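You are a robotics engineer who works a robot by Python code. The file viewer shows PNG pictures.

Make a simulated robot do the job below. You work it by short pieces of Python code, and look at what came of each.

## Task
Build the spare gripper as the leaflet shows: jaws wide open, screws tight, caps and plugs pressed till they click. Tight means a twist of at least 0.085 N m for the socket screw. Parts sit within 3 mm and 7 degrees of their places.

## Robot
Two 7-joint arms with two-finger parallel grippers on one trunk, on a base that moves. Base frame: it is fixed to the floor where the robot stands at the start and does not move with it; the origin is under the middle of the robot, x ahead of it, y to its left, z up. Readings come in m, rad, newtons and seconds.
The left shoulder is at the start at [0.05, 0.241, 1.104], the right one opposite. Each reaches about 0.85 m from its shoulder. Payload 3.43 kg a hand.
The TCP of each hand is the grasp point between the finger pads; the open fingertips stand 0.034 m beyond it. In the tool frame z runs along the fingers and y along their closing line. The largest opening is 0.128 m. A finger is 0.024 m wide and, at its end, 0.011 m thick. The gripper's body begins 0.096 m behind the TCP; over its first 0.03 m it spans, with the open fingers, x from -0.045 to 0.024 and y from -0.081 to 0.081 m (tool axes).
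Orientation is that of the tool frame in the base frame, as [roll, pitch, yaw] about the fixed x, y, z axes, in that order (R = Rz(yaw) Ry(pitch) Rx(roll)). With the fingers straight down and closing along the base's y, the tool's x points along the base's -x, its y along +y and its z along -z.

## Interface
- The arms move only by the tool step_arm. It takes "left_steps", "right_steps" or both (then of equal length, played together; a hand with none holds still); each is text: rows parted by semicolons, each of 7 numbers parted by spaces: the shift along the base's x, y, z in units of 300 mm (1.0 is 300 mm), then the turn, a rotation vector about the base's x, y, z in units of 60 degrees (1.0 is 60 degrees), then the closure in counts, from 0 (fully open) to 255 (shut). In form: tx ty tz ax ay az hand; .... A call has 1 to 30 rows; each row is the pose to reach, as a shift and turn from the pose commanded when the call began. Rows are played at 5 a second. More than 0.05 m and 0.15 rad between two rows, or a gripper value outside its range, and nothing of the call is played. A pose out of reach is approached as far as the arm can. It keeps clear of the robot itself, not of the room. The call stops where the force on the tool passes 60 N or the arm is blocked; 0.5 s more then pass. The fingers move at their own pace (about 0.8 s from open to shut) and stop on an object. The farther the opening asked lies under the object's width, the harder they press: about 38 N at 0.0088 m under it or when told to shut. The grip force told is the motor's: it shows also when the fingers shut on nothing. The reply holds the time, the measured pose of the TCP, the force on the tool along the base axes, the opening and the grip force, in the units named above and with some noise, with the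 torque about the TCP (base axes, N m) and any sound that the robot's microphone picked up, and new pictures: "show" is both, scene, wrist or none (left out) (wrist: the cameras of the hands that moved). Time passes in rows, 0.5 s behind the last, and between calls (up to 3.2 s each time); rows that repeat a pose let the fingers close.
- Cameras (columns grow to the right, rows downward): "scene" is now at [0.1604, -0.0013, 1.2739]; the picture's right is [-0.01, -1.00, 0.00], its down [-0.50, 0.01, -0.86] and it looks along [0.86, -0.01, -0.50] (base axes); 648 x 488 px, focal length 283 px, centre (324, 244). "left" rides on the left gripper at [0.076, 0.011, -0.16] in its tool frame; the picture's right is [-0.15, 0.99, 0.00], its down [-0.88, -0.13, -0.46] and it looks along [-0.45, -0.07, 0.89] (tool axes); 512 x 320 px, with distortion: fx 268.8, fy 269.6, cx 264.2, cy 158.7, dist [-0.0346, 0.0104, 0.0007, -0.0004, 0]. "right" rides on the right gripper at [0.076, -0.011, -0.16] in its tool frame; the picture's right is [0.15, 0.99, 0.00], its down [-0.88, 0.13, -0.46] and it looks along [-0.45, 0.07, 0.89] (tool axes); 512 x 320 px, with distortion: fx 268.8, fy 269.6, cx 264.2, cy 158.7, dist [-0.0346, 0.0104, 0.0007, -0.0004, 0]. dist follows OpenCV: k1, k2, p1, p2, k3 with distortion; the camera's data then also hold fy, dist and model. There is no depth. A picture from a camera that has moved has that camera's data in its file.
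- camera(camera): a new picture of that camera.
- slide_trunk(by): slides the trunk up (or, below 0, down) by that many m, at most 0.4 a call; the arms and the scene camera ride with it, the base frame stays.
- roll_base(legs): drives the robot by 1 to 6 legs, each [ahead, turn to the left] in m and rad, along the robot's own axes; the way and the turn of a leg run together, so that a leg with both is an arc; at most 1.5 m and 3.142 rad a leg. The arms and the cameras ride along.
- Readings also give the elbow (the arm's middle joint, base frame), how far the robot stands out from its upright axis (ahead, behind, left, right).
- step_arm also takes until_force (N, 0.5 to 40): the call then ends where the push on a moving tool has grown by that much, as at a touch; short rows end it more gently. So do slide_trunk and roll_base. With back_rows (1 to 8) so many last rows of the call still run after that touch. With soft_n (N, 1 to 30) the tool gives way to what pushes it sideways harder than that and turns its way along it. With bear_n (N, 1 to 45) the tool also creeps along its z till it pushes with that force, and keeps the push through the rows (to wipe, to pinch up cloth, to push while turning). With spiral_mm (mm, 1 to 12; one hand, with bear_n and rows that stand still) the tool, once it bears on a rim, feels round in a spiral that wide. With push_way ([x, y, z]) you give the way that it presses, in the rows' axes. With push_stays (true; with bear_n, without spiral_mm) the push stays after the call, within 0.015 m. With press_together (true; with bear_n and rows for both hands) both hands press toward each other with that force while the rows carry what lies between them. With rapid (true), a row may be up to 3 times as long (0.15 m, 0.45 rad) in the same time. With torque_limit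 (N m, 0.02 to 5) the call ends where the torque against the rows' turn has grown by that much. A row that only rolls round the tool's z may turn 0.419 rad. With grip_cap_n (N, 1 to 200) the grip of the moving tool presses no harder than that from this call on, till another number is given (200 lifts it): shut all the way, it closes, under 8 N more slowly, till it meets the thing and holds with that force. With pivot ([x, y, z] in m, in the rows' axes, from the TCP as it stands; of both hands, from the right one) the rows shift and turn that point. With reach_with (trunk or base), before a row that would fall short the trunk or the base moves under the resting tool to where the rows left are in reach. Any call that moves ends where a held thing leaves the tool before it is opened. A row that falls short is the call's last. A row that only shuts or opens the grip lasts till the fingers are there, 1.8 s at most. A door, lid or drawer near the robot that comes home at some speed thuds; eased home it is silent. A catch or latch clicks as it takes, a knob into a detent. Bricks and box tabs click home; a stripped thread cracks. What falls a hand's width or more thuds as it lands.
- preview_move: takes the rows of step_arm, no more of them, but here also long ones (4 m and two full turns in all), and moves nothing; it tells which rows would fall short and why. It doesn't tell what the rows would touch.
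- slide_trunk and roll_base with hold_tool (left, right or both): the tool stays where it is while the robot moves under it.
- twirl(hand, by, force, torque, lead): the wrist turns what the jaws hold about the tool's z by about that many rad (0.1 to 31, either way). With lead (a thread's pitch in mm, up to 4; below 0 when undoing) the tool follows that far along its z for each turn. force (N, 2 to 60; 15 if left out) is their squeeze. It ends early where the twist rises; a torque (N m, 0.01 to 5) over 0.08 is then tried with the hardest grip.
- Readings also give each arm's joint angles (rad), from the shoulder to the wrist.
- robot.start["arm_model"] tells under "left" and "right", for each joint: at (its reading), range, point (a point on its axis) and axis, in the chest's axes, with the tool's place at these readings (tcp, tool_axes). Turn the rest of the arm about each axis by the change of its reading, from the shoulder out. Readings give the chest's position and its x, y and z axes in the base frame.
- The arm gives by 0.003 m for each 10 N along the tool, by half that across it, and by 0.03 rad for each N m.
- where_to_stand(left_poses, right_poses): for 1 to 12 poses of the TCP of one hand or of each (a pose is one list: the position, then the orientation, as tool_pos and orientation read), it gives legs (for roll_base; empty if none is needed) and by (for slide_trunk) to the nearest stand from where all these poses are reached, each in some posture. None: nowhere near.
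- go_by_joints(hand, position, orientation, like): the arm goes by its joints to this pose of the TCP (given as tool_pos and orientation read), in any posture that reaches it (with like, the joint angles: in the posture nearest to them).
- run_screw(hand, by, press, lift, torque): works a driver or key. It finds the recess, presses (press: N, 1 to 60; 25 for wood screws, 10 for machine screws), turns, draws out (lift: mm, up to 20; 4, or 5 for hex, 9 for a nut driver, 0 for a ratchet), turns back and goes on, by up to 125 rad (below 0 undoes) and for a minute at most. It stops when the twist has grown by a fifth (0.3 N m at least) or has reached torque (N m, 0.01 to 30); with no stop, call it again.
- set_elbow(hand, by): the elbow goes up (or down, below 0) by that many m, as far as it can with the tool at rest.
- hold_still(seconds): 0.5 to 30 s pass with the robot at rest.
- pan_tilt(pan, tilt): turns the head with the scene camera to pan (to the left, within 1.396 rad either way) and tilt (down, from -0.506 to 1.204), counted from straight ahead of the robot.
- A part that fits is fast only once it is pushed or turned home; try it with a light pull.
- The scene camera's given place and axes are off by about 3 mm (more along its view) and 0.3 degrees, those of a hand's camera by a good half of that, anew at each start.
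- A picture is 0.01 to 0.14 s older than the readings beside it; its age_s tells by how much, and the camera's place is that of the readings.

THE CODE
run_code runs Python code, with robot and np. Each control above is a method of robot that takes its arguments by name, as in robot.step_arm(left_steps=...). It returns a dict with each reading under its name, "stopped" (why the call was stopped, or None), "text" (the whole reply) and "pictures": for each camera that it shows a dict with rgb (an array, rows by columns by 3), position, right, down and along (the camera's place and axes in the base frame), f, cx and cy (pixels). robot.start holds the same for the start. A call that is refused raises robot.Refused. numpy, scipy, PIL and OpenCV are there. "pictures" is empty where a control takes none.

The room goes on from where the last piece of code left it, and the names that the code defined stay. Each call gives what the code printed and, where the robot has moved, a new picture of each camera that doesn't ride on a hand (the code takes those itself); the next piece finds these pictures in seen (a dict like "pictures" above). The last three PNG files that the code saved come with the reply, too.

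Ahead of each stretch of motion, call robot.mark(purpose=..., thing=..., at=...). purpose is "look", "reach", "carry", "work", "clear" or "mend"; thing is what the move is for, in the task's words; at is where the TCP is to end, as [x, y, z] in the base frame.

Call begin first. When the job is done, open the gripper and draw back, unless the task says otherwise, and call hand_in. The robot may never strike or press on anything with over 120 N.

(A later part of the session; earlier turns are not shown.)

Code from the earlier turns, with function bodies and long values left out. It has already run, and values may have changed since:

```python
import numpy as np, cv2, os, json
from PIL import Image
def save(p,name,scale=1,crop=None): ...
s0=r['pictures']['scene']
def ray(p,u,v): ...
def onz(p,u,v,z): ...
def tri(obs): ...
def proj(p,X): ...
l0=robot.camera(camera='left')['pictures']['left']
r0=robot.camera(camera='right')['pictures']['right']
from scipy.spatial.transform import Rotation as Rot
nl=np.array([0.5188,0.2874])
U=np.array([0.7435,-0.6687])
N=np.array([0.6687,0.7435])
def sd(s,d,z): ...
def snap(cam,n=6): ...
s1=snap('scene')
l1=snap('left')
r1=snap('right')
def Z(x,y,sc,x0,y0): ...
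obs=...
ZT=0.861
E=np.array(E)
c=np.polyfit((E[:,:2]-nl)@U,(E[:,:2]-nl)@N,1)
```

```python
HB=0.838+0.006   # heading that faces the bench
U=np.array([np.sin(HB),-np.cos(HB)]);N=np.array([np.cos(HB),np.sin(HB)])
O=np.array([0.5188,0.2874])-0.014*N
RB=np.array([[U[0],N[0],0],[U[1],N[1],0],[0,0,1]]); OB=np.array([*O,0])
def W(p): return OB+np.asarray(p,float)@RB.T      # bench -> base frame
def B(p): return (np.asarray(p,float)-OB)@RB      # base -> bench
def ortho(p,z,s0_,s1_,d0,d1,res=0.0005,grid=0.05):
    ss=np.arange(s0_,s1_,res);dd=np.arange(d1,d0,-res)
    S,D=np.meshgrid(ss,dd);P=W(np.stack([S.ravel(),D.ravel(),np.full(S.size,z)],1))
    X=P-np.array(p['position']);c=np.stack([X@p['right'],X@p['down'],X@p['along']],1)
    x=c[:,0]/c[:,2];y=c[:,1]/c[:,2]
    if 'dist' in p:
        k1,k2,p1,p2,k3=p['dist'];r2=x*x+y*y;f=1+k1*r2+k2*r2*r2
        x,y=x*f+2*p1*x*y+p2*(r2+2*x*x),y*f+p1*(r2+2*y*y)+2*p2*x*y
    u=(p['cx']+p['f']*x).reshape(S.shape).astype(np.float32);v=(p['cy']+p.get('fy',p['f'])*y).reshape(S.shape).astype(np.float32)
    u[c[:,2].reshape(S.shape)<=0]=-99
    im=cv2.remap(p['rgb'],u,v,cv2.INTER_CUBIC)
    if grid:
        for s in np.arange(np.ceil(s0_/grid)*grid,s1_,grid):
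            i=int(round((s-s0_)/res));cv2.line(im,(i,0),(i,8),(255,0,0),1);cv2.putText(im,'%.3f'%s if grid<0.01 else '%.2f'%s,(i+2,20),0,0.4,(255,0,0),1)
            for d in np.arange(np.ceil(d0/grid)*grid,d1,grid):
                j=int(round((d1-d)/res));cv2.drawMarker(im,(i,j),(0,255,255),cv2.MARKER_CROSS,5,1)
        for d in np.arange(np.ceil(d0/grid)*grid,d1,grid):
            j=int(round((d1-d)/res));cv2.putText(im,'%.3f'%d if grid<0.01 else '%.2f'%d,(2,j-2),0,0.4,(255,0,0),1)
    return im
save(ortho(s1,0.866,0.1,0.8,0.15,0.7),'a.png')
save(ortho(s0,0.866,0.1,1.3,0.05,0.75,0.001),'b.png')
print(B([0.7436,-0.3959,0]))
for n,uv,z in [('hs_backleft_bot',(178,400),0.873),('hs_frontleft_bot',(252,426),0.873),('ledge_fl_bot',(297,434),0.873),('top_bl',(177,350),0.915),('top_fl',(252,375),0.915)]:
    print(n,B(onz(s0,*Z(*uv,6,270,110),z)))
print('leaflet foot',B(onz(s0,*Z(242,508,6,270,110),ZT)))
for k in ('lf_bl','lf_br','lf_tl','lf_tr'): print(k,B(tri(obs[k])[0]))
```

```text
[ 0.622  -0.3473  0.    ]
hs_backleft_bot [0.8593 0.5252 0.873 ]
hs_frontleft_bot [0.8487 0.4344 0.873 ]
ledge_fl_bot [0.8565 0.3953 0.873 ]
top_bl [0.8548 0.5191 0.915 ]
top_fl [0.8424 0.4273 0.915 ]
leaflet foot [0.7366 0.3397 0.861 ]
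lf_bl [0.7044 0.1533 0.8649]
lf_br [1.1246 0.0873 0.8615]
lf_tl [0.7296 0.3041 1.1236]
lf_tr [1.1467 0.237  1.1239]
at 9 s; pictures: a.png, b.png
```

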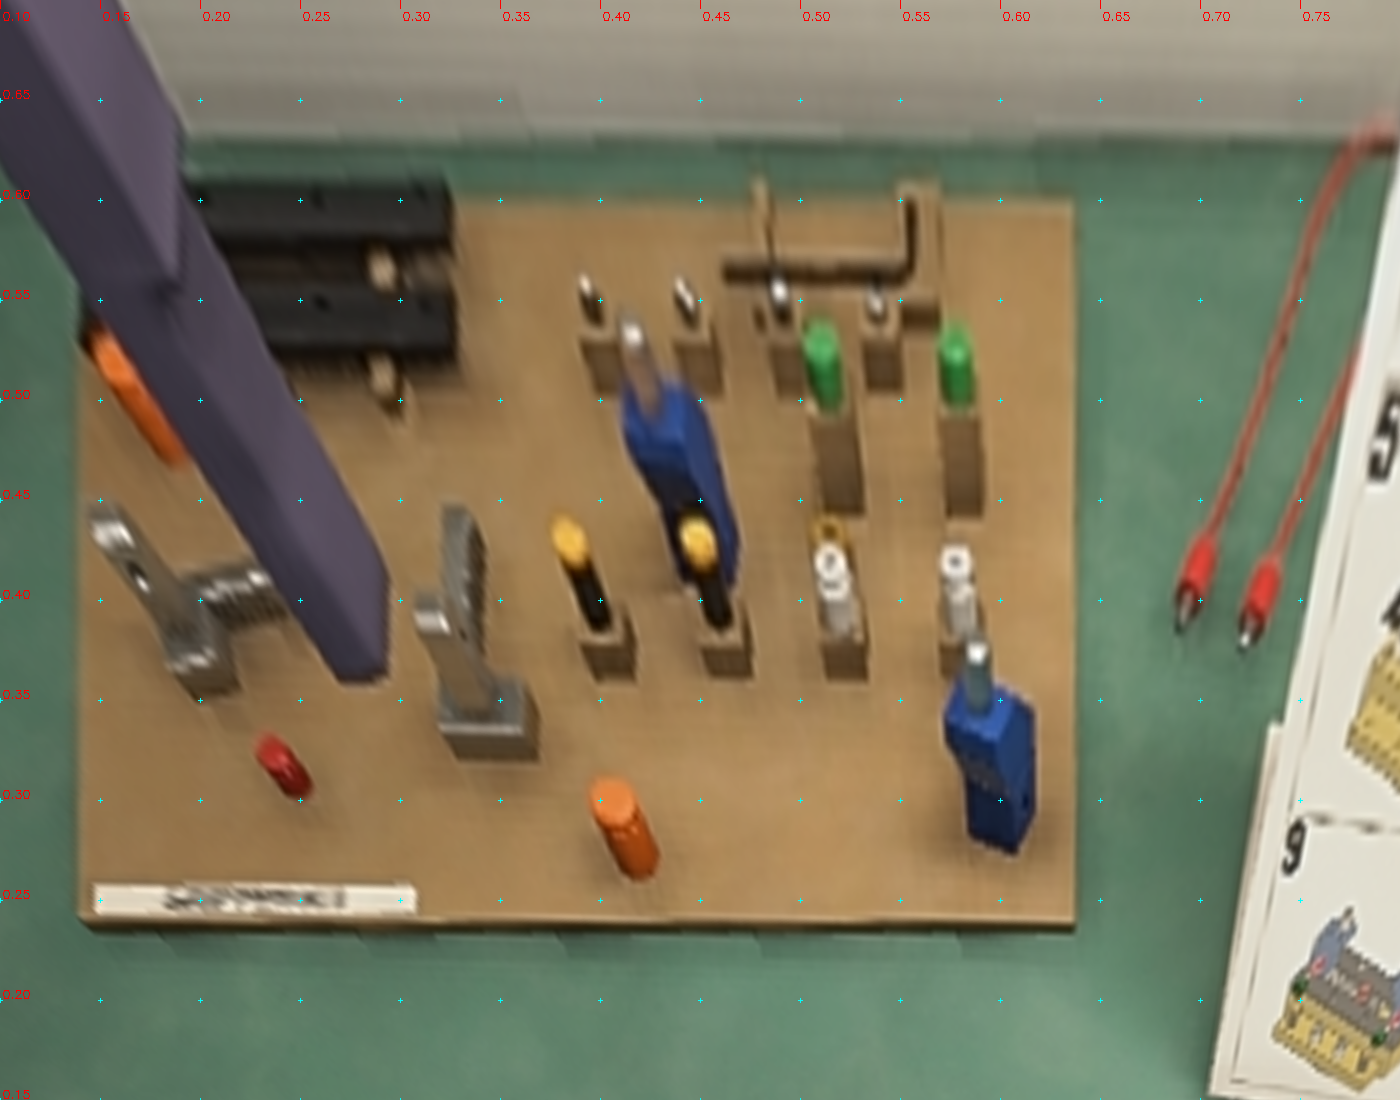

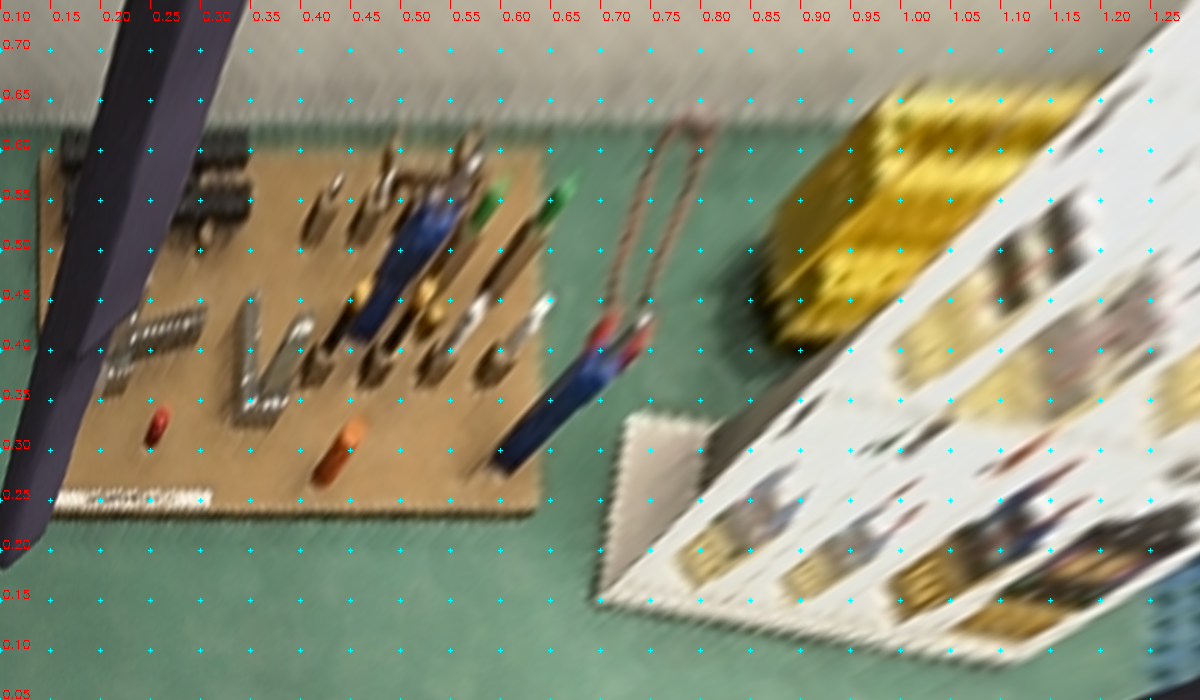

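```python
AM=robot.start['arm_model']
def fk(hand,q,chest=None):
    m=AM[hand];R=np.eye(3);t=np.zeros(3);pts=[]
    for i in range(7):
        a=np.array(m['axis'][i]);a=a/np.linalg.norm(a);p=np.array(m['point'][i])
        pts.append(R@p+t)
        Ri=Rot.from_rotvec(a*(q[i]-m['at'][i])).as_matrix()
        t=R@(p-Ri@p)+t;R=R@Ri
    P=R@np.array(m['tcp'])+t;T=R@np.array(m['tool_axes']).T;pts=np.array(pts)
    if chest is not None:
        cp,cR=chest;P=cp+cR@P;T=cR@T;pts=cp+pts@cR.T
    return P,T,pts
for hand in('left','right'):
    m=AM[hand]
    for q4 in (0.035,0.3,0.6,1.0,1.68,2.5):
        q=np.array(m['at']);q[3]=q4;P,T,pts=fk(hand,q);print(hand,q4,np.linalg.norm(pts[5]-pts[1]),np.linalg.norm(pts[3]-pts[1]),np.linalg.norm(pts[5]-pts[3]),np.linalg.norm(P-pts[5]))
    print(fk(hand,np.zeros(7)))
print(robot.where_to_stand(left_poses=[list(W([0.41,0.52,0.905]))+[np.pi,0,np.pi+HB-1],list(W([0.54,0.52,0.905]))+[np.pi,0,np.pi+HB-1],list(W([0.45,0.08,0.93]))+[np.pi,0,np.pi+HB-1]])['text'])
print(robot.where_to_stand(left_poses=[list(W([0.93,0.46,0.92]))+[np.pi,0,np.pi+HB-1.57]])['text'])
print(robot.where_to_stand(right_poses=[list(W([0.93,0.46,0.92]))+[np.pi,0,np.pi+HB+1.57]])['text'])
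```

```text
left 0.035 0.6106443852402612 0.31070637264143774 0.3006358927340512 0.23600010593217954
left 0.3 0.6091508697168321 0.31070637264143774 0.3006358927340512 0.23600010593217963
left 0.6 0.5945853531012708 0.31070637264143774 0.3006358927340513 0.2360001059321796
left 1.0 0.5544995614535099 0.31070637264143774 0.30063589273405134 0.23600010593217963
left 1.68 0.4369377116669847 0.31070637264143774 0.30063589273405134 0.23600010593217965
left 2.5 0.23040097504207924 0.31070637264143774 0.3006358927340513 0.23600010593217963
(array([ 0.0499,  0.2411, -0.846 ]), array([[-1.    , -0.0001, -0.    ],
       [-0.0001,  1.    ,  0.0001],
       [ 0.    ,  0.0001, -1.    ]]), array([[ 0.05  ,  0.1767,  0.    ],
       [ 0.05  ,  0.2411,  0.    ],
       [ 0.05  ,  0.2411, -0.093 ],
       [ 0.07  ,  0.2412, -0.3101],
       [ 0.05  ,  0.2411, -0.4061],
       [ 0.05  ,  0.2411, -0.61  ],
       [ 0.05  ,  0.2411, -0.665 ]]))
right 0.035 0.6106077485065233 0.3106399362606167 0.3006730117586212 0.2360001059321796
right 0.3 0.6091346240295362 0.3106399362606167 0.3006730117586212 0.23600010593217957
right 0.6 0.5945924430529912 0.3106399362606167 0.30067301175862127 0.23600010593217963
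right 1.0 0.5545372953053896 0.3106399362606167 0.30067301175862127 0.2360001059321796
right 1.68 0.4370229926287299 0.3106399362606167 0.30067301175862127 0.23600010593217963
right 2.5 0.23052821640005505 0.3106399362606167 0.30067301175862127 0.23600010593217963
(array([ 0.05  , -0.2412, -0.846 ]), array([[-1.    ,  0.0001, -0.    ],
       [ 0.0001,  1.    ,  0.0002],
       [ 0.    ,  0.0002, -1.    ]]), array([[ 0.05  , -0.1768,  0.    ],
       [ 0.05  , -0.2412,  0.    ],
       [ 0.05  , -0.2412, -0.093 ],
       [ 0.07  , -0.2411, -0.31  ],
       [ 0.05  , -0.2412, -0.4061],
       [ 0.0501, -0.2411, -0.61  ],
       [ 0.05  , -0.2412, -0.665 ]]))
legs: None
by: None
legs: [[0.0, -1.571], [0.225, 0.0]]
by: 0.0
legs: [[0.0, -1.571], [0.225, 0.0], [0.0, 2.618]]
by: 0.0
at 9 s; pictures: scene
```

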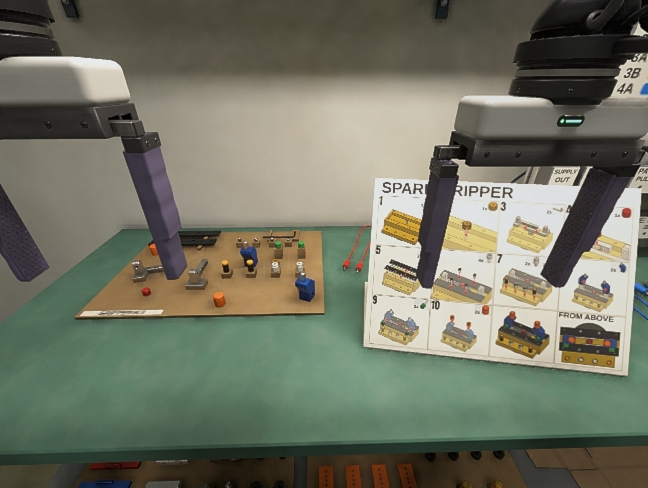

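```python
ps=[robot.camera(camera='left') for _ in range(5)]
print(ps[0].keys())
for p in ps: print(p['pictures']['left']['position'],p['pictures']['left']['along'])
print('foot',B(onz(l0,285.5,69.5,0)),B(onz(r0,358,85,0)))
for n,o in {'lowshelf_corner':[(l0,282,80),(r0,362,96)],'midboard_corner':[(l0,286.5,112),(r0,389,130),(s0,228,426)],'midshelf':[(l0,290,110),(r0,392,121),(s0,222,440)]}.items():
    X,e=tri(o);print(n,B(X),e)
save(s0,'a.png',4,(130,260,430,488))
import inspect
print([a for a in dir(robot) if not a.startswith('_')])
```

```text
dict_keys(['stopped', 'text', 'taken', 'pictures'])
[ 0.7887 -0.0167  1.3061] [ 0.3534  0.2878 -0.8901]
[ 0.7887 -0.0167  1.3061] [ 0.3534  0.2878 -0.8901]
[ 0.7887 -0.0167  1.3061] [ 0.3534  0.2878 -0.8901]
[ 0.7887 -0.0167  1.3061] [ 0.3534  0.2878 -0.8901]
[ 0.7887 -0.0167  1.3061] [ 0.3534  0.2878 -0.8901]
foot [0.0032 0.0204 0.    ] [0.0007 0.0136 0.    ]
lowshelf_corner [0.0325 0.0099 0.1465] [0.0014937816694761258, 0.0014937816694762837]
midboard_corner [0.0651 0.0245 0.4727] [0.0042301833113758125, 0.004594267364069091, 0.0023617100408262993]
midshelf [0.0454 0.0261 0.4461] [0.020325310281168414, 0.014066923473046522, 0.006583142595353139]
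['Refused', 'start']
at 9 s; pictures: a.png
```

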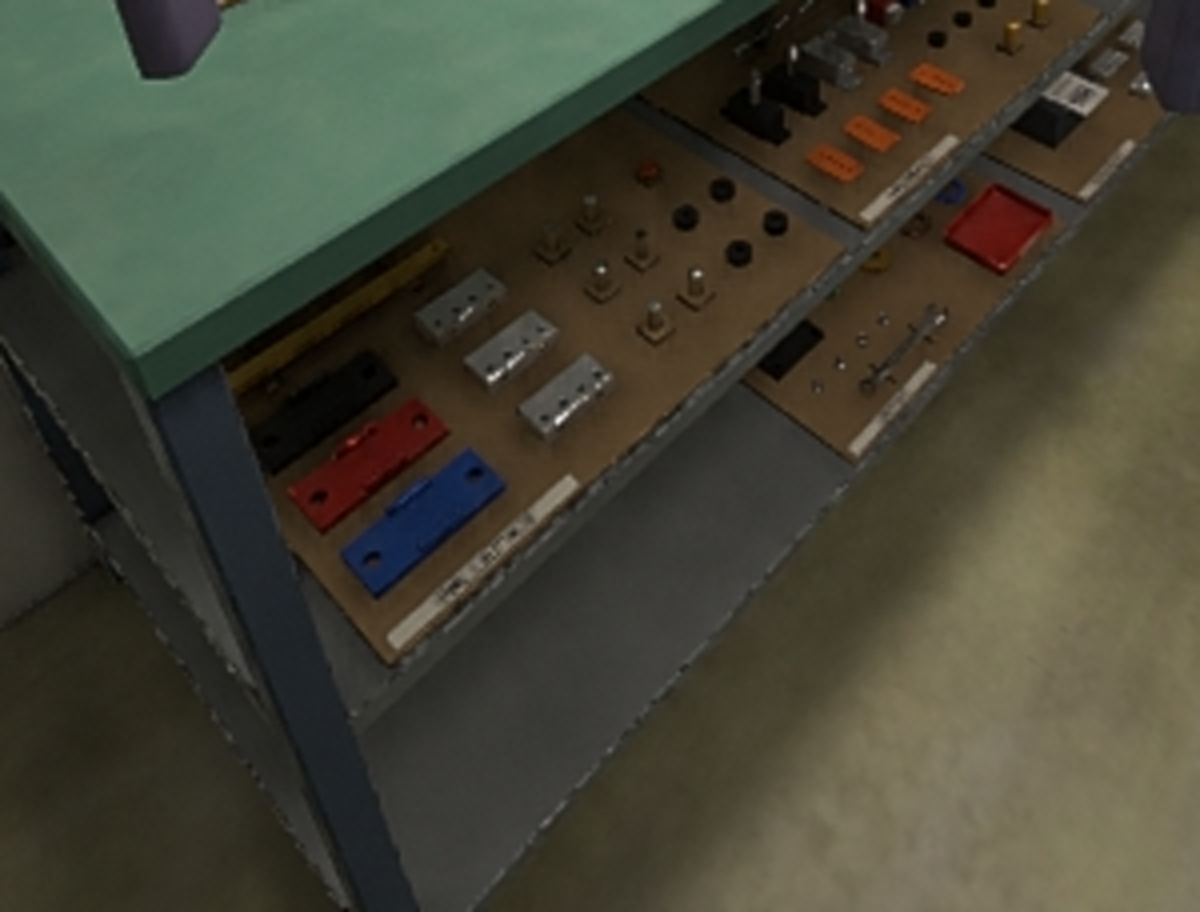

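```python
from scipy.spatial.transform import Slerp
from scipy.interpolate import CubicSpline, PchipInterpolator
ST={}; LOG=[]
def upd(r):
    for k,v in r.items():
        if k not in('pictures','text'): ST[k]=v
    LOG.append({k:v for k,v in r.items() if k!='pictures'}); return r
upd(robot.start)
ST.update({'left_tool_pos':[0.8489,0.0316,1.1435],'left_orientation':[3.142,0.001,-2.309],'right_tool_pos':[1.148,-0.2232,1.1208],'right_orientation':[-3.141,0.002,-2.311],
 'robot x, y, heading':[0.7436,-0.3959,0.828],'chest position':[0.7432,-0.3973,1.1031],'chest axes':[[0.6743,0.7385,0.0],[-0.7385,0.6743,-0.0001],[0.0,0.0001,1.0]]})
GR={'left':0,'right':0}
def pose(h): return B(ST[h+'_tool_pos']),RB.T@Rot.from_euler('xyz',ST[h+'_orientation']).as_matrix()
def TD(a,tilt=0,roll=0):
    a=np.radians(a);t=np.radians(tilt);f=np.array([np.cos(a),np.sin(a),0]);dn=np.array([0,0,-1.])
    z=dn*np.cos(t)+f*np.sin(t);x=-f*np.cos(t)+dn*np.sin(t);R=np.c_[x,np.cross(z,x),z]
    return R@Rot.from_euler('z',roll,degrees=True).as_matrix()
def cnt(w): return float(np.clip(255*(1-w/0.128),0,255))
def plan(h,wps,v=0.04,w=0.13,nmin=2,start=None,ease=True):
    """wps: list of (p,R or None,grip counts or None); a smooth path through them"""
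    p0,R0=start if start is not None else pose(h)
    P=[p0];Rs=[R0];G=[GR[h]]
    for wp in wps:
        wp=list(wp)+[None]*(3-len(wp))
        P.append(P[-1] if wp[0] is None else np.array(wp[0],float));Rs.append(Rs[-1] if wp[1] is None else wp[1]);G.append(G[-1] if wp[2] is None else wp[2])
    P=np.array(P);RR=Rot.from_matrix(np.array(Rs))
    seg=[max(np.linalg.norm(P[i+1]-P[i])/v,(RR[i+1]*RR[i].inv()).magnitude()/w,0.3) for i in range(len(P)-1)]
    T=np.r_[0,np.cumsum(seg)];sp=PchipInterpolator(T,P);sl=Slerp(T,RR)
    n=max(nmin,int(np.ceil(T[-1]*(1.25 if ease else 1))))
    while True:
        x=np.arange(0,n+1)/n
        if ease:
            k=min(0.5,2.0/n);vel=np.minimum(1,np.minimum(np.linspace(0,1,401)/k,np.linspace(1,0,401)/k))+0.15;cum=np.r_[0,np.cumsum((vel[1:]+vel[:-1])/2)];x=np.interp(x,np.linspace(0,1,401),cum/cum[-1])
        t=np.clip(x*T[-1],0,T[-1]);pp=sp(t);rr=sl(t)
        if np.linalg.norm(np.diff(pp,axis=0),axis=1).max()<0.048 and (rr[1:]*rr[:-1].inv()).magnitude().max()<0.146: break
        n+=1
    g=np.interp(t,T,G)
    return [(pp[i],rr[i].as_matrix(),g[i]) for i in range(1,n+1)],(p0,R0)
def fmt(rows,ref):
    out=[]
    for p,R,g in rows:
        d=RB@(p-ref[0])/0.3;rv=RB@Rot.from_matrix(R@ref[1].T).as_rotvec()/(np.pi/3)
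        out.append(' '.join('%.5f'%x for x in (*d,*rv))+' %d'%round(g))
    return '; '.join(out)
def ang(R):
    z=R[:,2];f=-R[:,0];return np.round([np.degrees(np.arctan2(-R[0,1],R[1,1]))*1,np.degrees(np.arccos(np.clip(-z[2],-1,1)))],2)
def rep(h,r=None):
    p,R=pose(h)
    print(h,'t',ST['t'],'p',p,'az',round(np.degrees(np.arctan2(-R[0,1],R[1,1])),2),'z',R[:,2],'F',np.round(np.array(ST[h+'_force'])@RB,1),'M',np.round(np.array(ST[h+'_torque'])@RB,2),'w',ST[h+'_width'],'g',ST[h+'_grip_force'],'q',ST[h+'_joint angles'],'elb',B(ST[h+'_elbow']))
    if r is not None:
        known=('t:','left_tool','right_tool','left_ori','right_ori','left_force:','right_force:','left_torque:','right_torque:','left_width','right_width','left_grip','right_grip','left_joint','right_joint','left_elbow','right_elbow','trunk travel','robot x','stands out','chest','head pan')
        for l in r['text'].split('\n'):
            if not l.startswith(known): print('   >>',l)
def run(h,rows,ref,quiet=False,**kw):
    r=None
    while rows:
        k=len(rows) if len(rows)<=30 else int(np.ceil(len(rows)/np.ceil(len(rows)/30)))
        part,rows=rows[:k],rows[k:]
        r=upd(robot.step_arm(**{h+'_steps':fmt(part,ref)},**kw));GR[h]=round(part[-1][2]);ref=part[-1][:2]
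        if r['stopped']: break
    if not quiet or r['stopped']: rep(h,r)
    return r
def go(h,wps,v=0.04,w=0.13,hold=0,nmin=2,ease=True,quiet=False,**kw):
    rows,ref=plan(h,wps,v,w,nmin,ease=ease);return run(h,rows+[rows[-1]]*hold,ref,quiet,**kw)
def pv(h,wps,**kw):
    rows,ref=plan(h,wps,**kw);idx=np.unique(np.linspace(0,len(rows)-1,min(30,len(rows))).round().astype(int))
    print(len(rows),'rows:',robot.preview_move(**{h+'_steps':fmt([rows[i] for i in idx],ref)})['text'])
def mark(purpose,thing,at): robot.mark(purpose=purpose,thing=thing,at=[round(float(x),4) for x in W(at)])
def flip(p,name,scale=3,crop=None):
    im=p['rgb']
    if crop: im=im[crop[1]:crop[3],crop[0]:crop[2]]
    save(np.ascontiguousarray(im[::-1,::-1]),name,scale)
print(pose('right'))
tgt=(np.array([0.90,0.112,1.095]),TD(81,48))
pv('right',[tgt])
```

```text
(array([0.8095, 0.0505, 1.1208]), array([[-0.0134, -0.9999,  0.0006],
       [-0.9999,  0.0134,  0.002 ],
       [-0.002 , -0.0006, -1.    ]]))
9 rows: every row is in reach
at 9 s; pictures: scene
```

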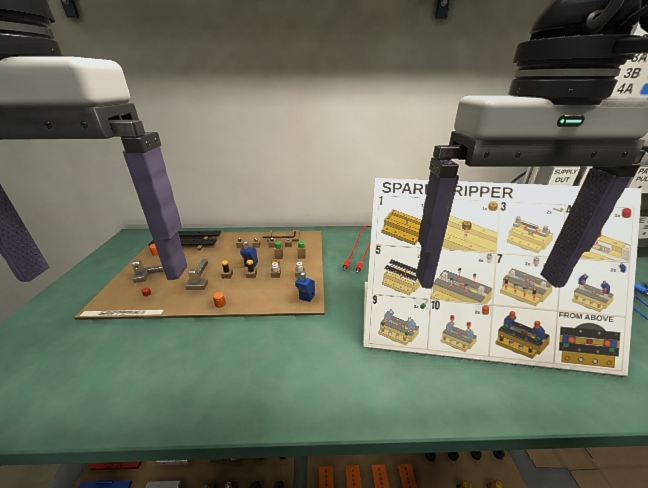

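```python
def handeye(h,p):
    tp,tR=pose(h);C=B(p['position']);Rc=RB.T@np.c_[p['right'],p['down'],p['along']]
    return tR.T@(C-tp),tR.T@Rc
HE={'left':handeye('left',l1),'right':handeye('right',r1)}
print(HE)
INTR={k:l1[k] for k in('f','fy','cx','cy','dist')}
def vcam(h,p,R):
    t,Rc=HE[h];Rw=RB@R@Rc
    return dict(INTR,position=W(p+R@t),right=Rw[:,0],down=Rw[:,1],along=Rw[:,2])
LF={k:B(tri(obs[k])[0]) for k in('lf_bl','lf_br','lf_tl','lf_tr')}
def lfp(a,b): return LF['lf_bl']*(1-a)*(1-b)+LF['lf_br']*a*(1-b)+LF['lf_tl']*(1-a)*b+LF['lf_tr']*a*b
nrm=np.cross(LF['lf_br']-LF['lf_bl'],LF['lf_tl']-LF['lf_bl']);nrm/=np.linalg.norm(nrm)
ims=[]
for p,R in [([0.905,0.135,1.085],TD(84,66)),([0.91,0.155,1.15],TD(84,76))]:
    p=np.array(p);c=vcam('right',p,R);im=r0['rgb'].copy()
    for a in np.linspace(0.02,0.98,5):
        cv2.polylines(im,[proj(c,W([lfp(a,b) for b in np.linspace(0.02,0.9,9)])).astype(np.int32)],False,(255,0,0))
    for b in np.linspace(0.02,0.9,4):
        cv2.polylines(im,[proj(c,W([lfp(a,b) for a in np.linspace(0.02,0.98,9)])).astype(np.int32)],False,(0,255,0) if b>0.8 else (255,0,0))
    ims.append(im);print('tip clearance',[(p+R@[0,y,0.034]-lfp(.5,.5))@nrm for y in(-.07,.07)],'wrist',p-0.236*R[:,2])
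save(np.vstack(ims),'a.png',1.5)
pv('right',[([0.905,0.135,1.085],TD(84,66)),([0.91,0.155,1.15],TD(84,76))])
```

```text
{'left': (array([ 0.0761,  0.012 , -0.1627]), array([[-0.146 , -0.8811, -0.4498],
       [ 0.9893, -0.1296, -0.0674],
       [ 0.001 , -0.4548,  0.8906]])), 'right': (array([ 0.0769, -0.0121, -0.1607]), array([[ 0.1457, -0.8822, -0.4477],
       [ 0.9893,  0.1293,  0.067 ],
       [-0.0012, -0.4527,  0.8916]]))}
tip clearance [np.float64(0.06421550514472969), np.float64(0.06978569211713433)] wrist [ 0.8825 -0.0794  1.181 ]
tip clearance [np.float64(0.08080052893242608), np.float64(0.0863707159048307)] wrist [ 0.8861 -0.0727  1.2071]
14 rows: every row is in reach
at 9 s; pictures: scene, a.png
```

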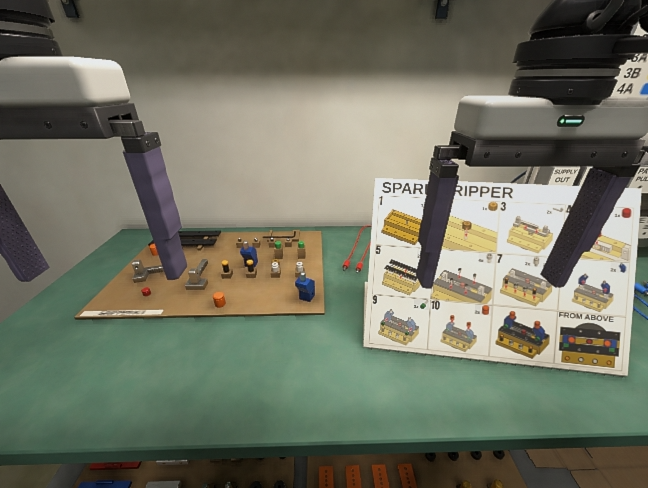

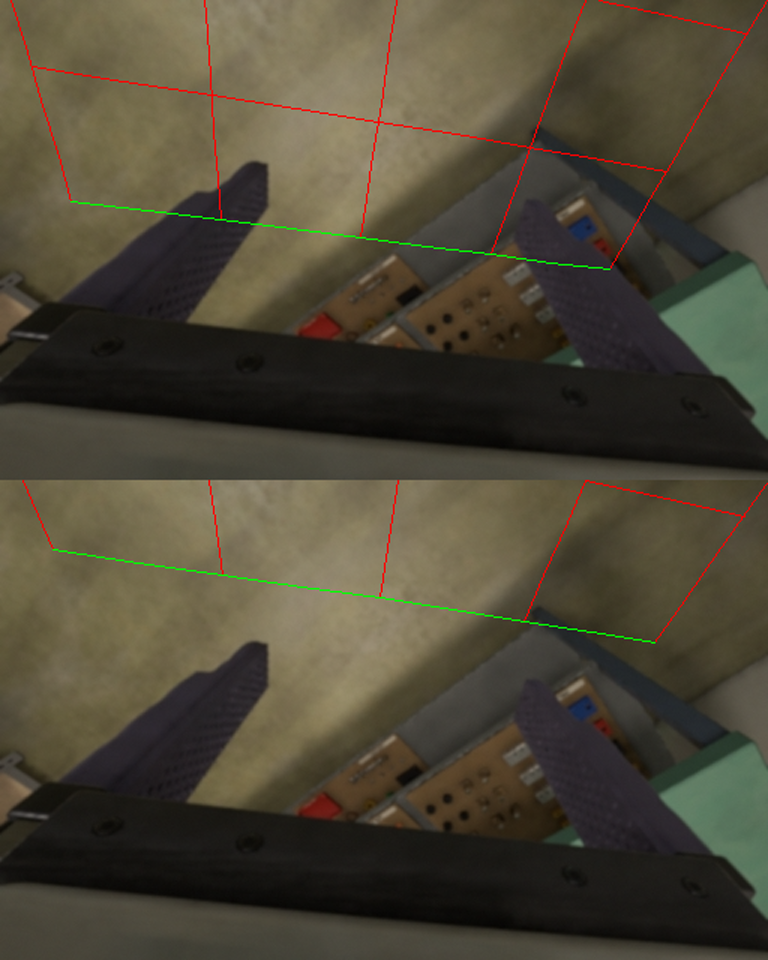

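```python
mark('look','leaflet',[0.905,0.135,1.10])
go('right',[([0.895,0.118,1.055],TD(84,52))])
ra=snap('right',10);ra_st=dict(ST)
go('right',[([0.905,0.135,1.095],TD(84,67))])
rb=snap('right',10)
print(handeye('right',rb))
def rect(p,a0=0,a1=1,b0=0,b1=1,px=1600):
    n1=px;n2=int(px*(b1-b0)*0.302/((a1-a0)*0.425))
    A,Bb=np.meshgrid(np.linspace(a0,a1,n1),np.linspace(b1,b0,n2))
    P=lfp(A.ravel()[:,None],Bb.ravel()[:,None]);uv=pj(p,W(P)).astype(np.float32)
    return cv2.remap(p['rgb'],uv[:,0].reshape(A.shape),uv[:,1].reshape(A.shape),cv2.INTER_CUBIC)
def pj(p,P):
    X=np.atleast_2d(P)-np.array(p['position']);c=np.stack([X@p['right'],X@p['down'],X@p['along']],1)
    x=c[:,0]/c[:,2];y=c[:,1]/c[:,2]
    if 'dist' in p:
        k1,k2,p1,p2,k3=p['dist'];r2=x*x+y*y;f=1+k1*r2+k2*r2*r2
        x,y=x*f+2*p1*x*y+p2*(r2+2*x*x),y*f+p1*(r2+2*y*y)+2*p2*x*y
    return np.c_[p['cx']+p['f']*x,p['cy']+p.get('fy',p['f'])*y]
def sharp(im,s=3,a=1.0):
    f=im.astype(np.float32);return np.clip(f+a*(f-cv2.GaussianBlur(f,(0,0),s)),0,255).astype(np.uint8)
save(sharp(rect(ra),5),'a.png');save(sharp(rect(rb,b0=0.3),5),'b.png')
```

```text
right t 11.6 p [0.8958 0.118  1.0549] az 84.07 z [ 0.08    0.7824 -0.6177] F [-0.2 -0.3  0.4] M [ 0.01 -0.01  0.02] w 0.1278 g 0.1 q [1.965, 1.213, -1.578, 2.416, -2.08, 1.456, -1.831] elb [ 1.1449 -0.1876  1.1517]
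   >> right joints allow a turn about the tool's z of: [4.887, -1.222]
right t 12.6 p [0.9052 0.1356 1.095 ] az 84.14 z [ 0.0931  0.9156 -0.3911] F [-0.1  0.1  0.2] M [ 0.01  0.01 -0.03] w 0.1278 g 0.1 q [1.93, 1.267, -1.576, 2.477, -2.368, 1.389, -1.784] elb [ 1.1532 -0.1999  1.1439]
   >> right joints allow a turn about the tool's z of: [4.887, -1.222]
(array([ 0.0755, -0.0111, -0.1598]), array([[ 0.1455, -0.8809, -0.4504],
       [ 0.9893,  0.1293,  0.0666],
       [-0.0003, -0.4553,  0.8904]]))
at 13 s; pictures: scene, a.png, b.png
```

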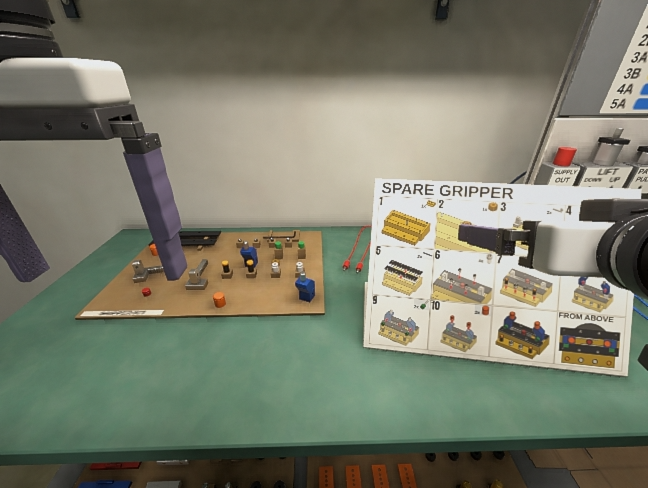

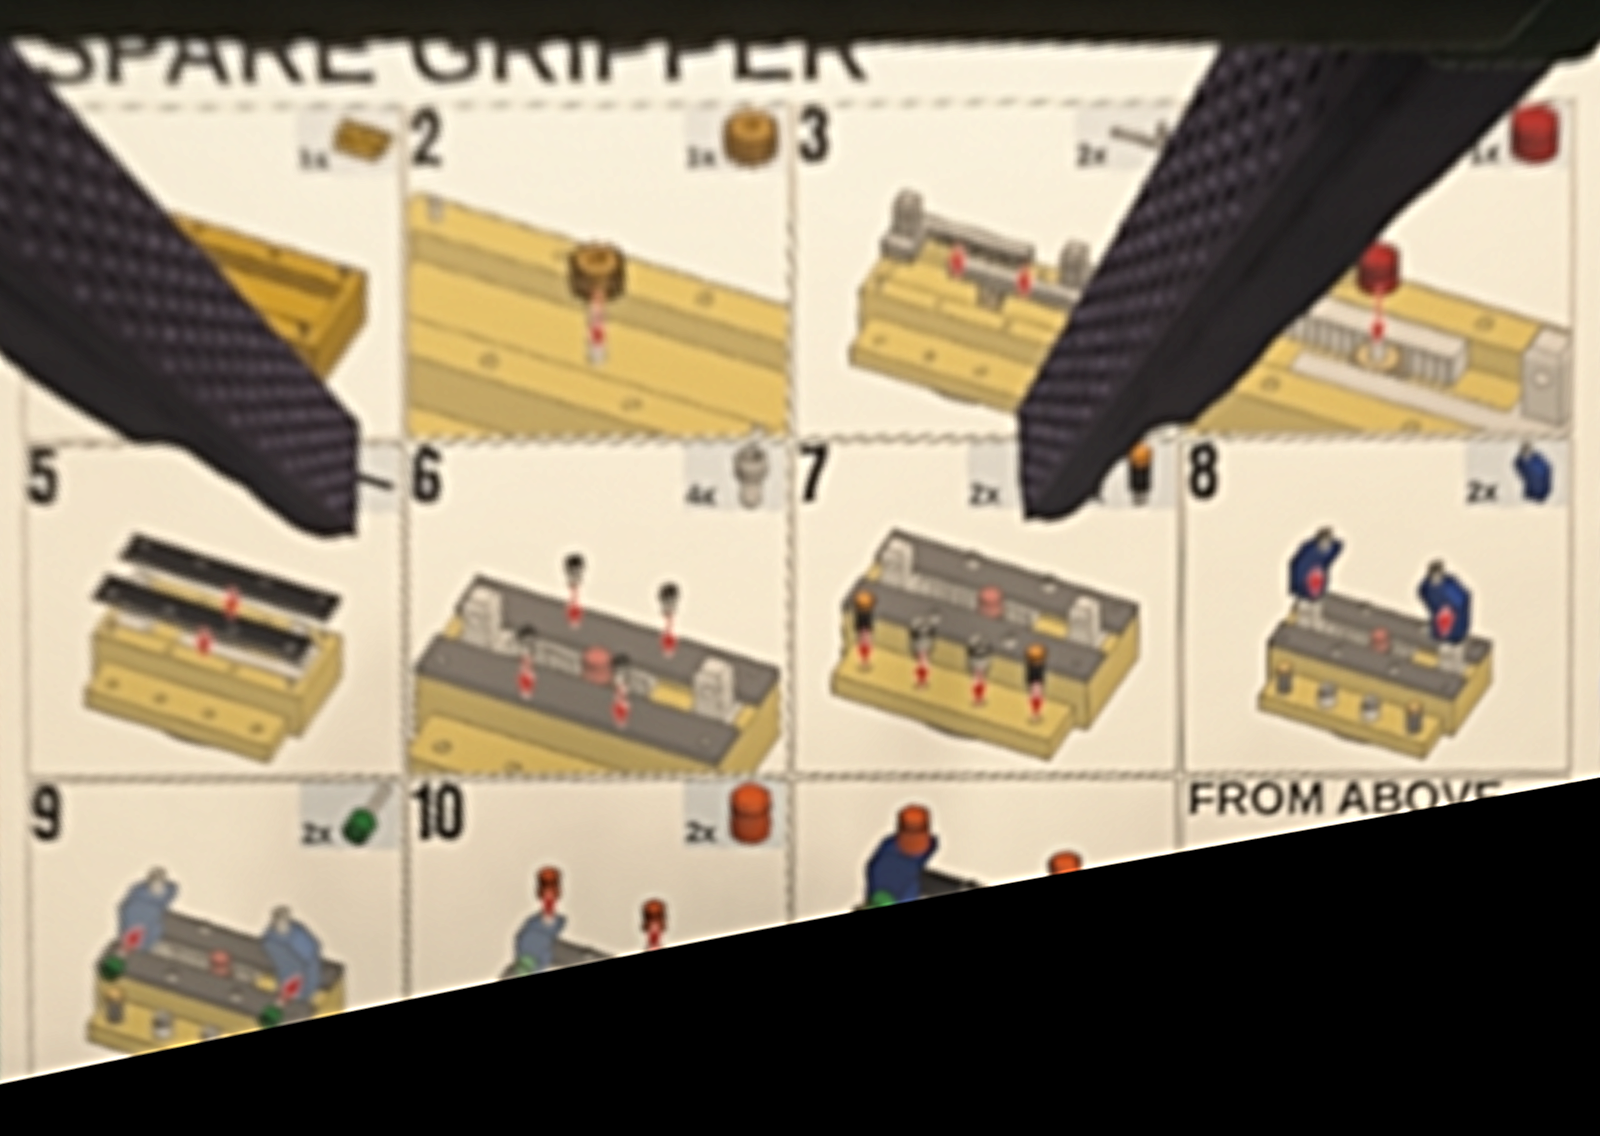

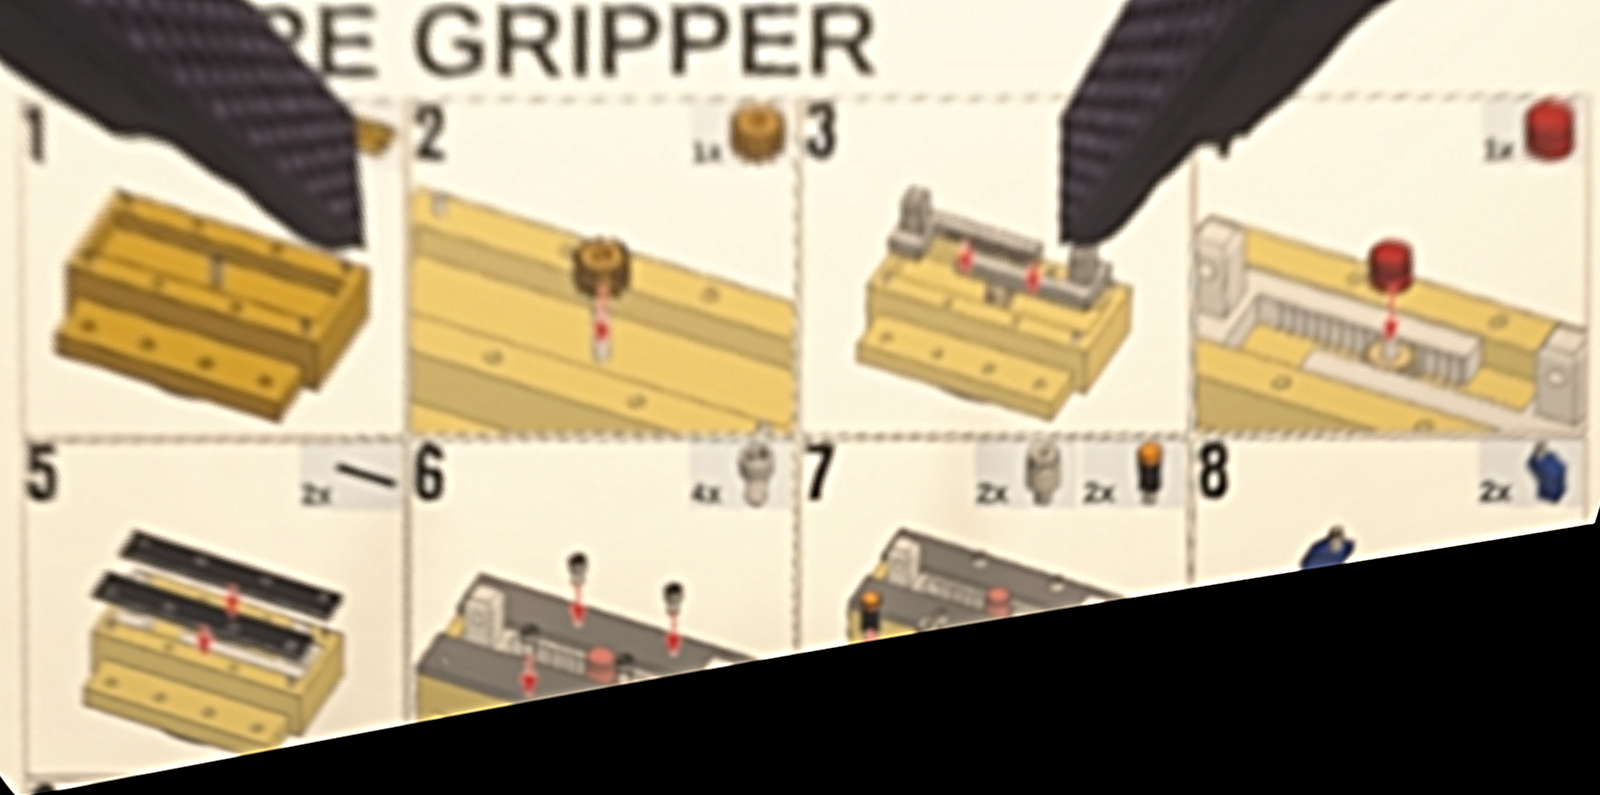

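```python
s2=snap('scene',16)
save(sharp(rect(s2,0.5,1,0,0.36,1500),6,0.7),'a.png')
save(sharp(rect(s2,0,0.5,0,0.36,1500),6,0.7),'b.png')
save(sharp(rect(r1,0.5,1,0,0.36,1500),10,1.0),'c.png')
```

```text
at 13 s; pictures: a.png, b.png, c.png
```

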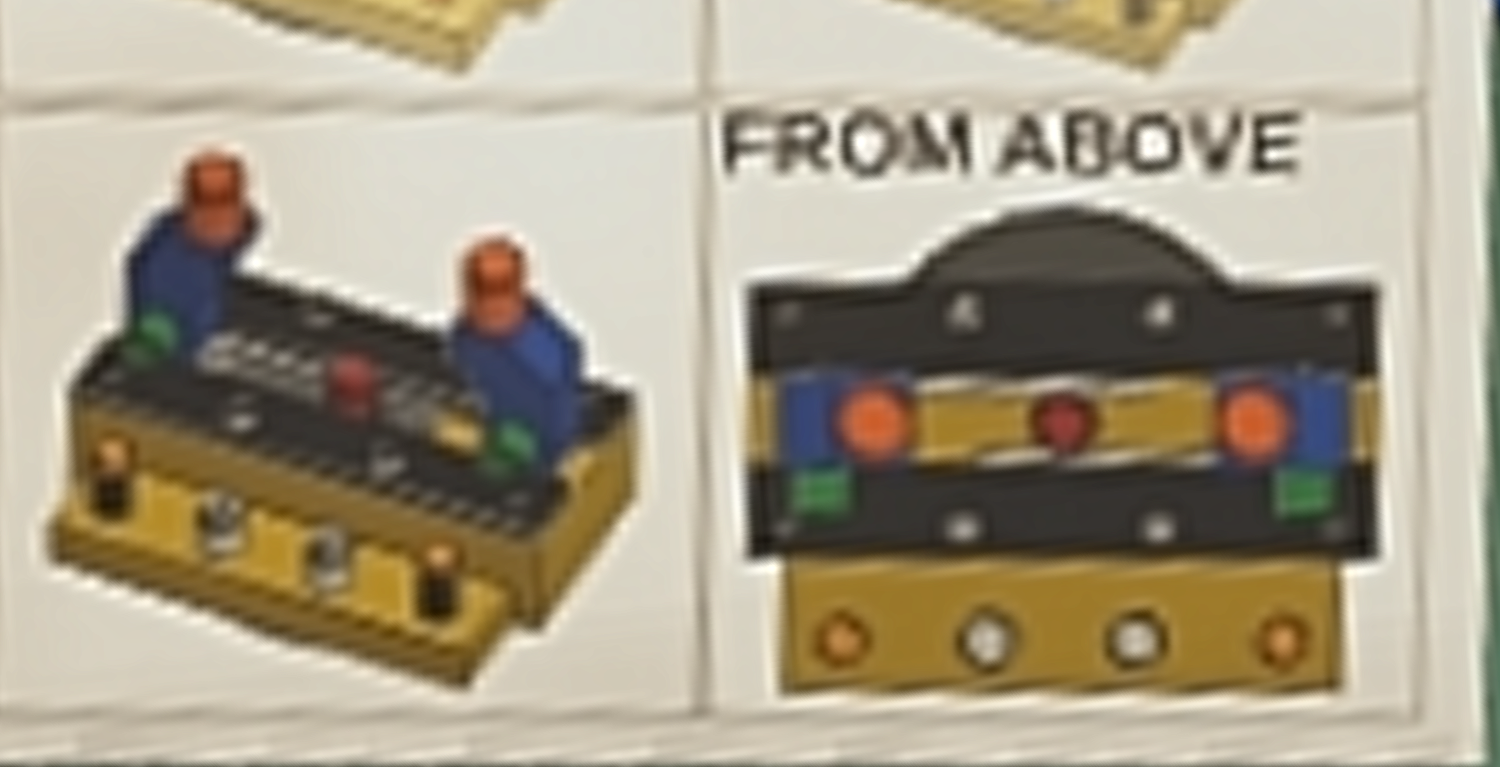

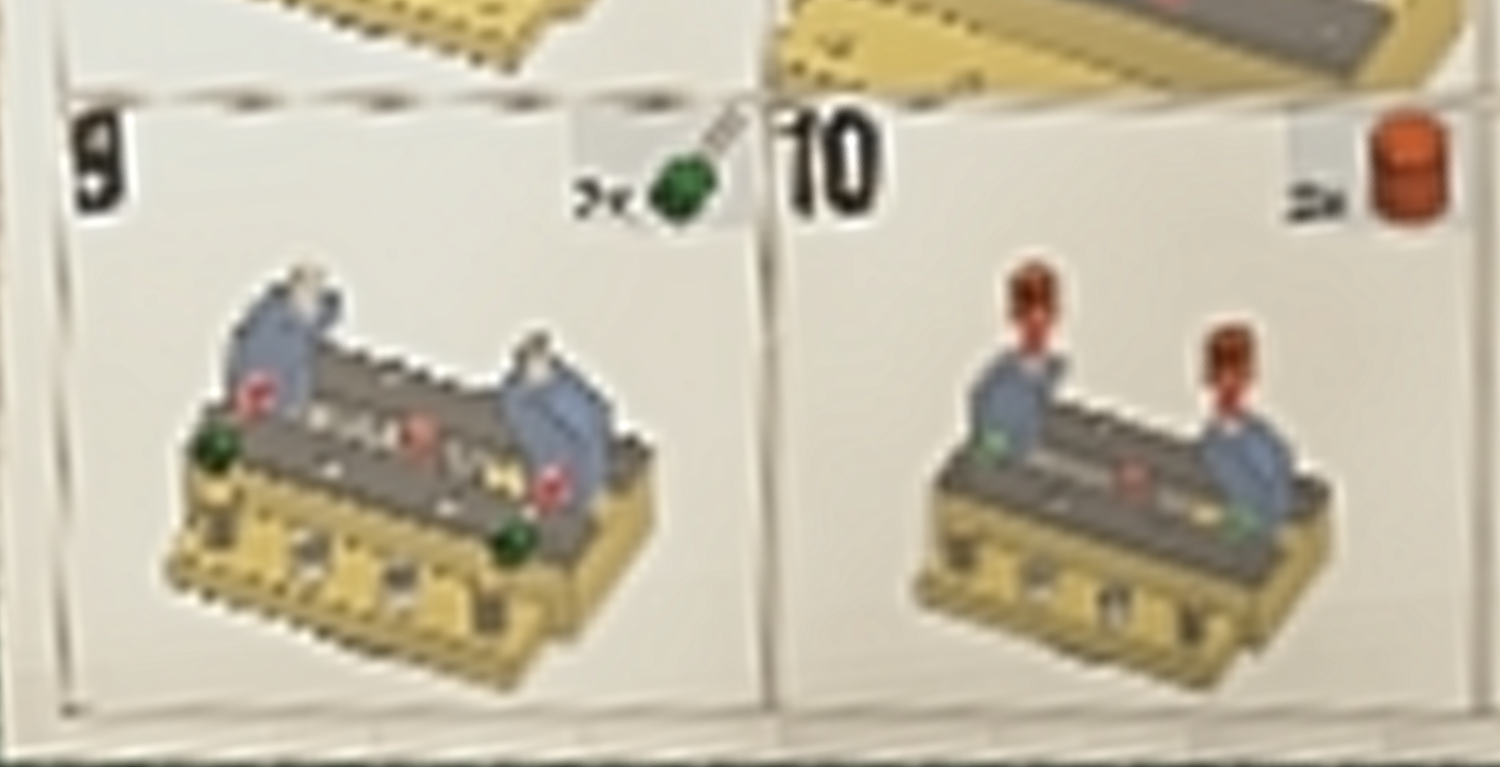

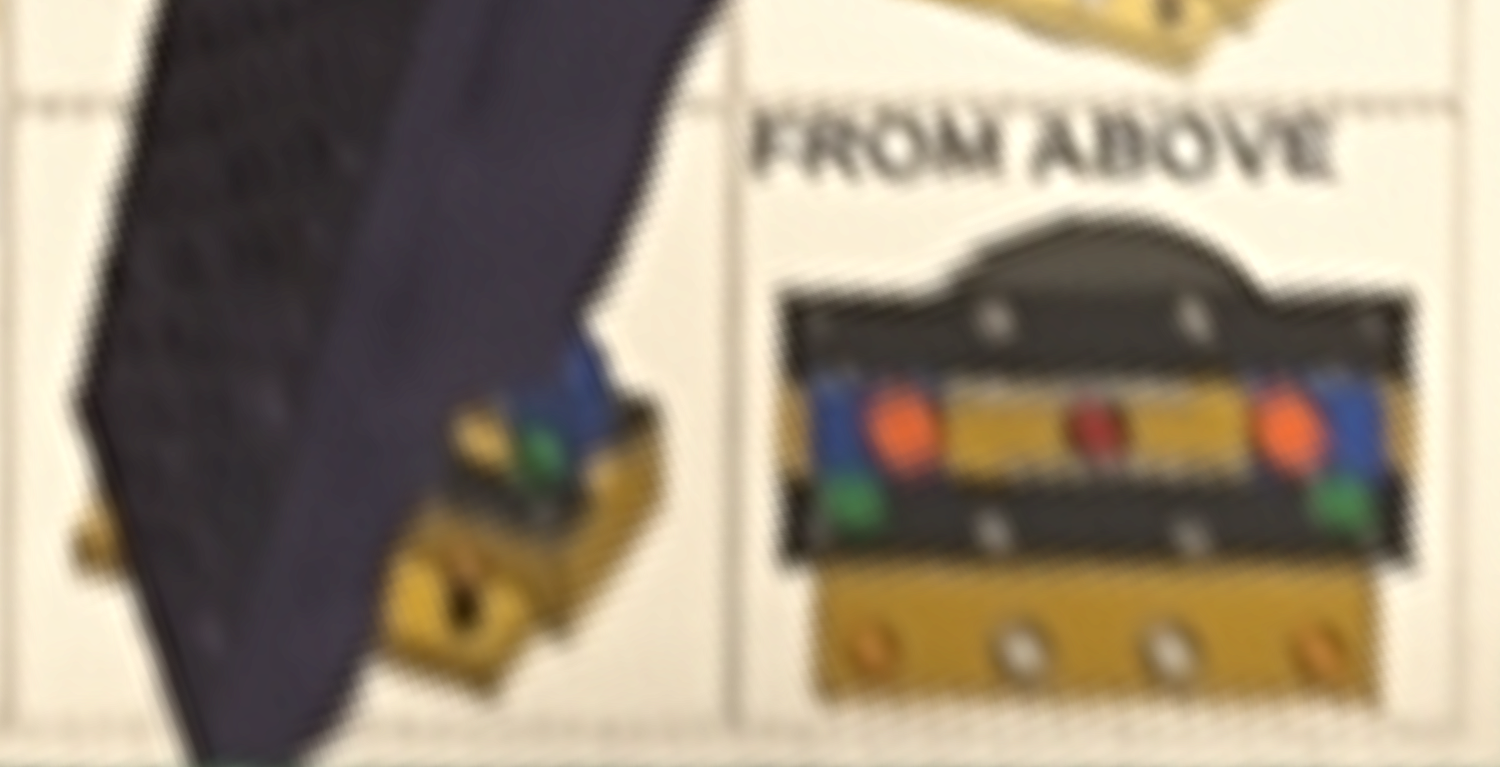

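```python
def chest(): return B(ST['chest position']),RB.T@np.array(ST['chest axes']).T
def theta(): c,R=chest(); return np.degrees(np.arctan2(-R[0,0],R[1,0]))
print(chest()[0],theta())
mark('reach','housing',[0.93,0.47,0.935])
r=upd(robot.slide_trunk(by=0.12)); print(r['stopped'],ST['chest position'])
r=upd(robot.roll_base(legs=[[0.043,0],[0,np.radians(60-theta())]]))
print(r['text']);print(chest()[0],theta());rep('right');rep('left')
```

```text
[ 0.622  -0.3474  1.1047] -0.7434855265703478
None [0.7429, -0.3967, 1.2242]
t: 18.1
left_tool_pos: [0.4622, -0.0501, 1.2635]
left_orientation: [-3.141, 0.0, -1.286]
left_force: [-0.6, 1.1, -0.1]
left_torque: [0.01, 0.0, 0.01]
left_width: 0.1279
left_grip_force: 0.1
left_joint angles: [2.175, 0.747, -1.463, 1.677, 2.11, -2.011, 1.082]
left_elbow: [0.2797, -0.251, 1.3639]
right_tool_pos: [0.9027, 0.1814, 1.2144]
right_orientation: [3.137, 1.17, -1.382]
right_force: [0.1, 0.1, -0.7]
right_torque: [0.0, 0.05, 0.03]
right_width: 0.1278
right_grip_force: 0.0
right_joint angles: [1.946, 1.269, -1.59, 2.477, -2.368, 1.386, -1.78]
right_elbow: [1.241, -0.0679, 1.2641]
trunk travel left (down, up): [-0.396, 0.005]
robot x, y, heading: [0.7724, -0.364, 1.856]
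stands out: [0.53, 0.28, 0.502, 0.588]
chest position: [0.7715, -0.3651, 1.224]
chest axes: [[-0.2783, 0.9605, -0.0001], [-0.9605, -0.2783, 0.0001], [0.0001, 0.0001, 1.0]]
head pan, tilt: [-0.014, 0.525]
[ 0.6224 -0.3057  1.224 ] 57.801039190348234
right t 18.1 p [0.3573 0.1899 1.2144] az 142.7 z [-0.7329  0.5574 -0.3901] F [ 0.   0.1 -0.7] M [-0.03  0.04  0.03] w 0.1278 g 0.0 q [1.946, 1.269, -1.59, 2.477, -2.368, 1.386, -1.78] elb [0.7758 0.2284 1.2641]
left t 18.1 p [ 0.182  -0.2758  1.2635] az 147.96 z [ 0.0003  0.0005 -1.    ] F [-1.2  0.4 -0.1] M [0.01 0.01 0.01] w 0.1279 g 0.1 q [2.175, 0.747, -1.463, 1.677, 2.11, -2.011, 1.082] elb [ 0.1791 -0.5472  1.3639]
at 18 s; pictures: scene
```

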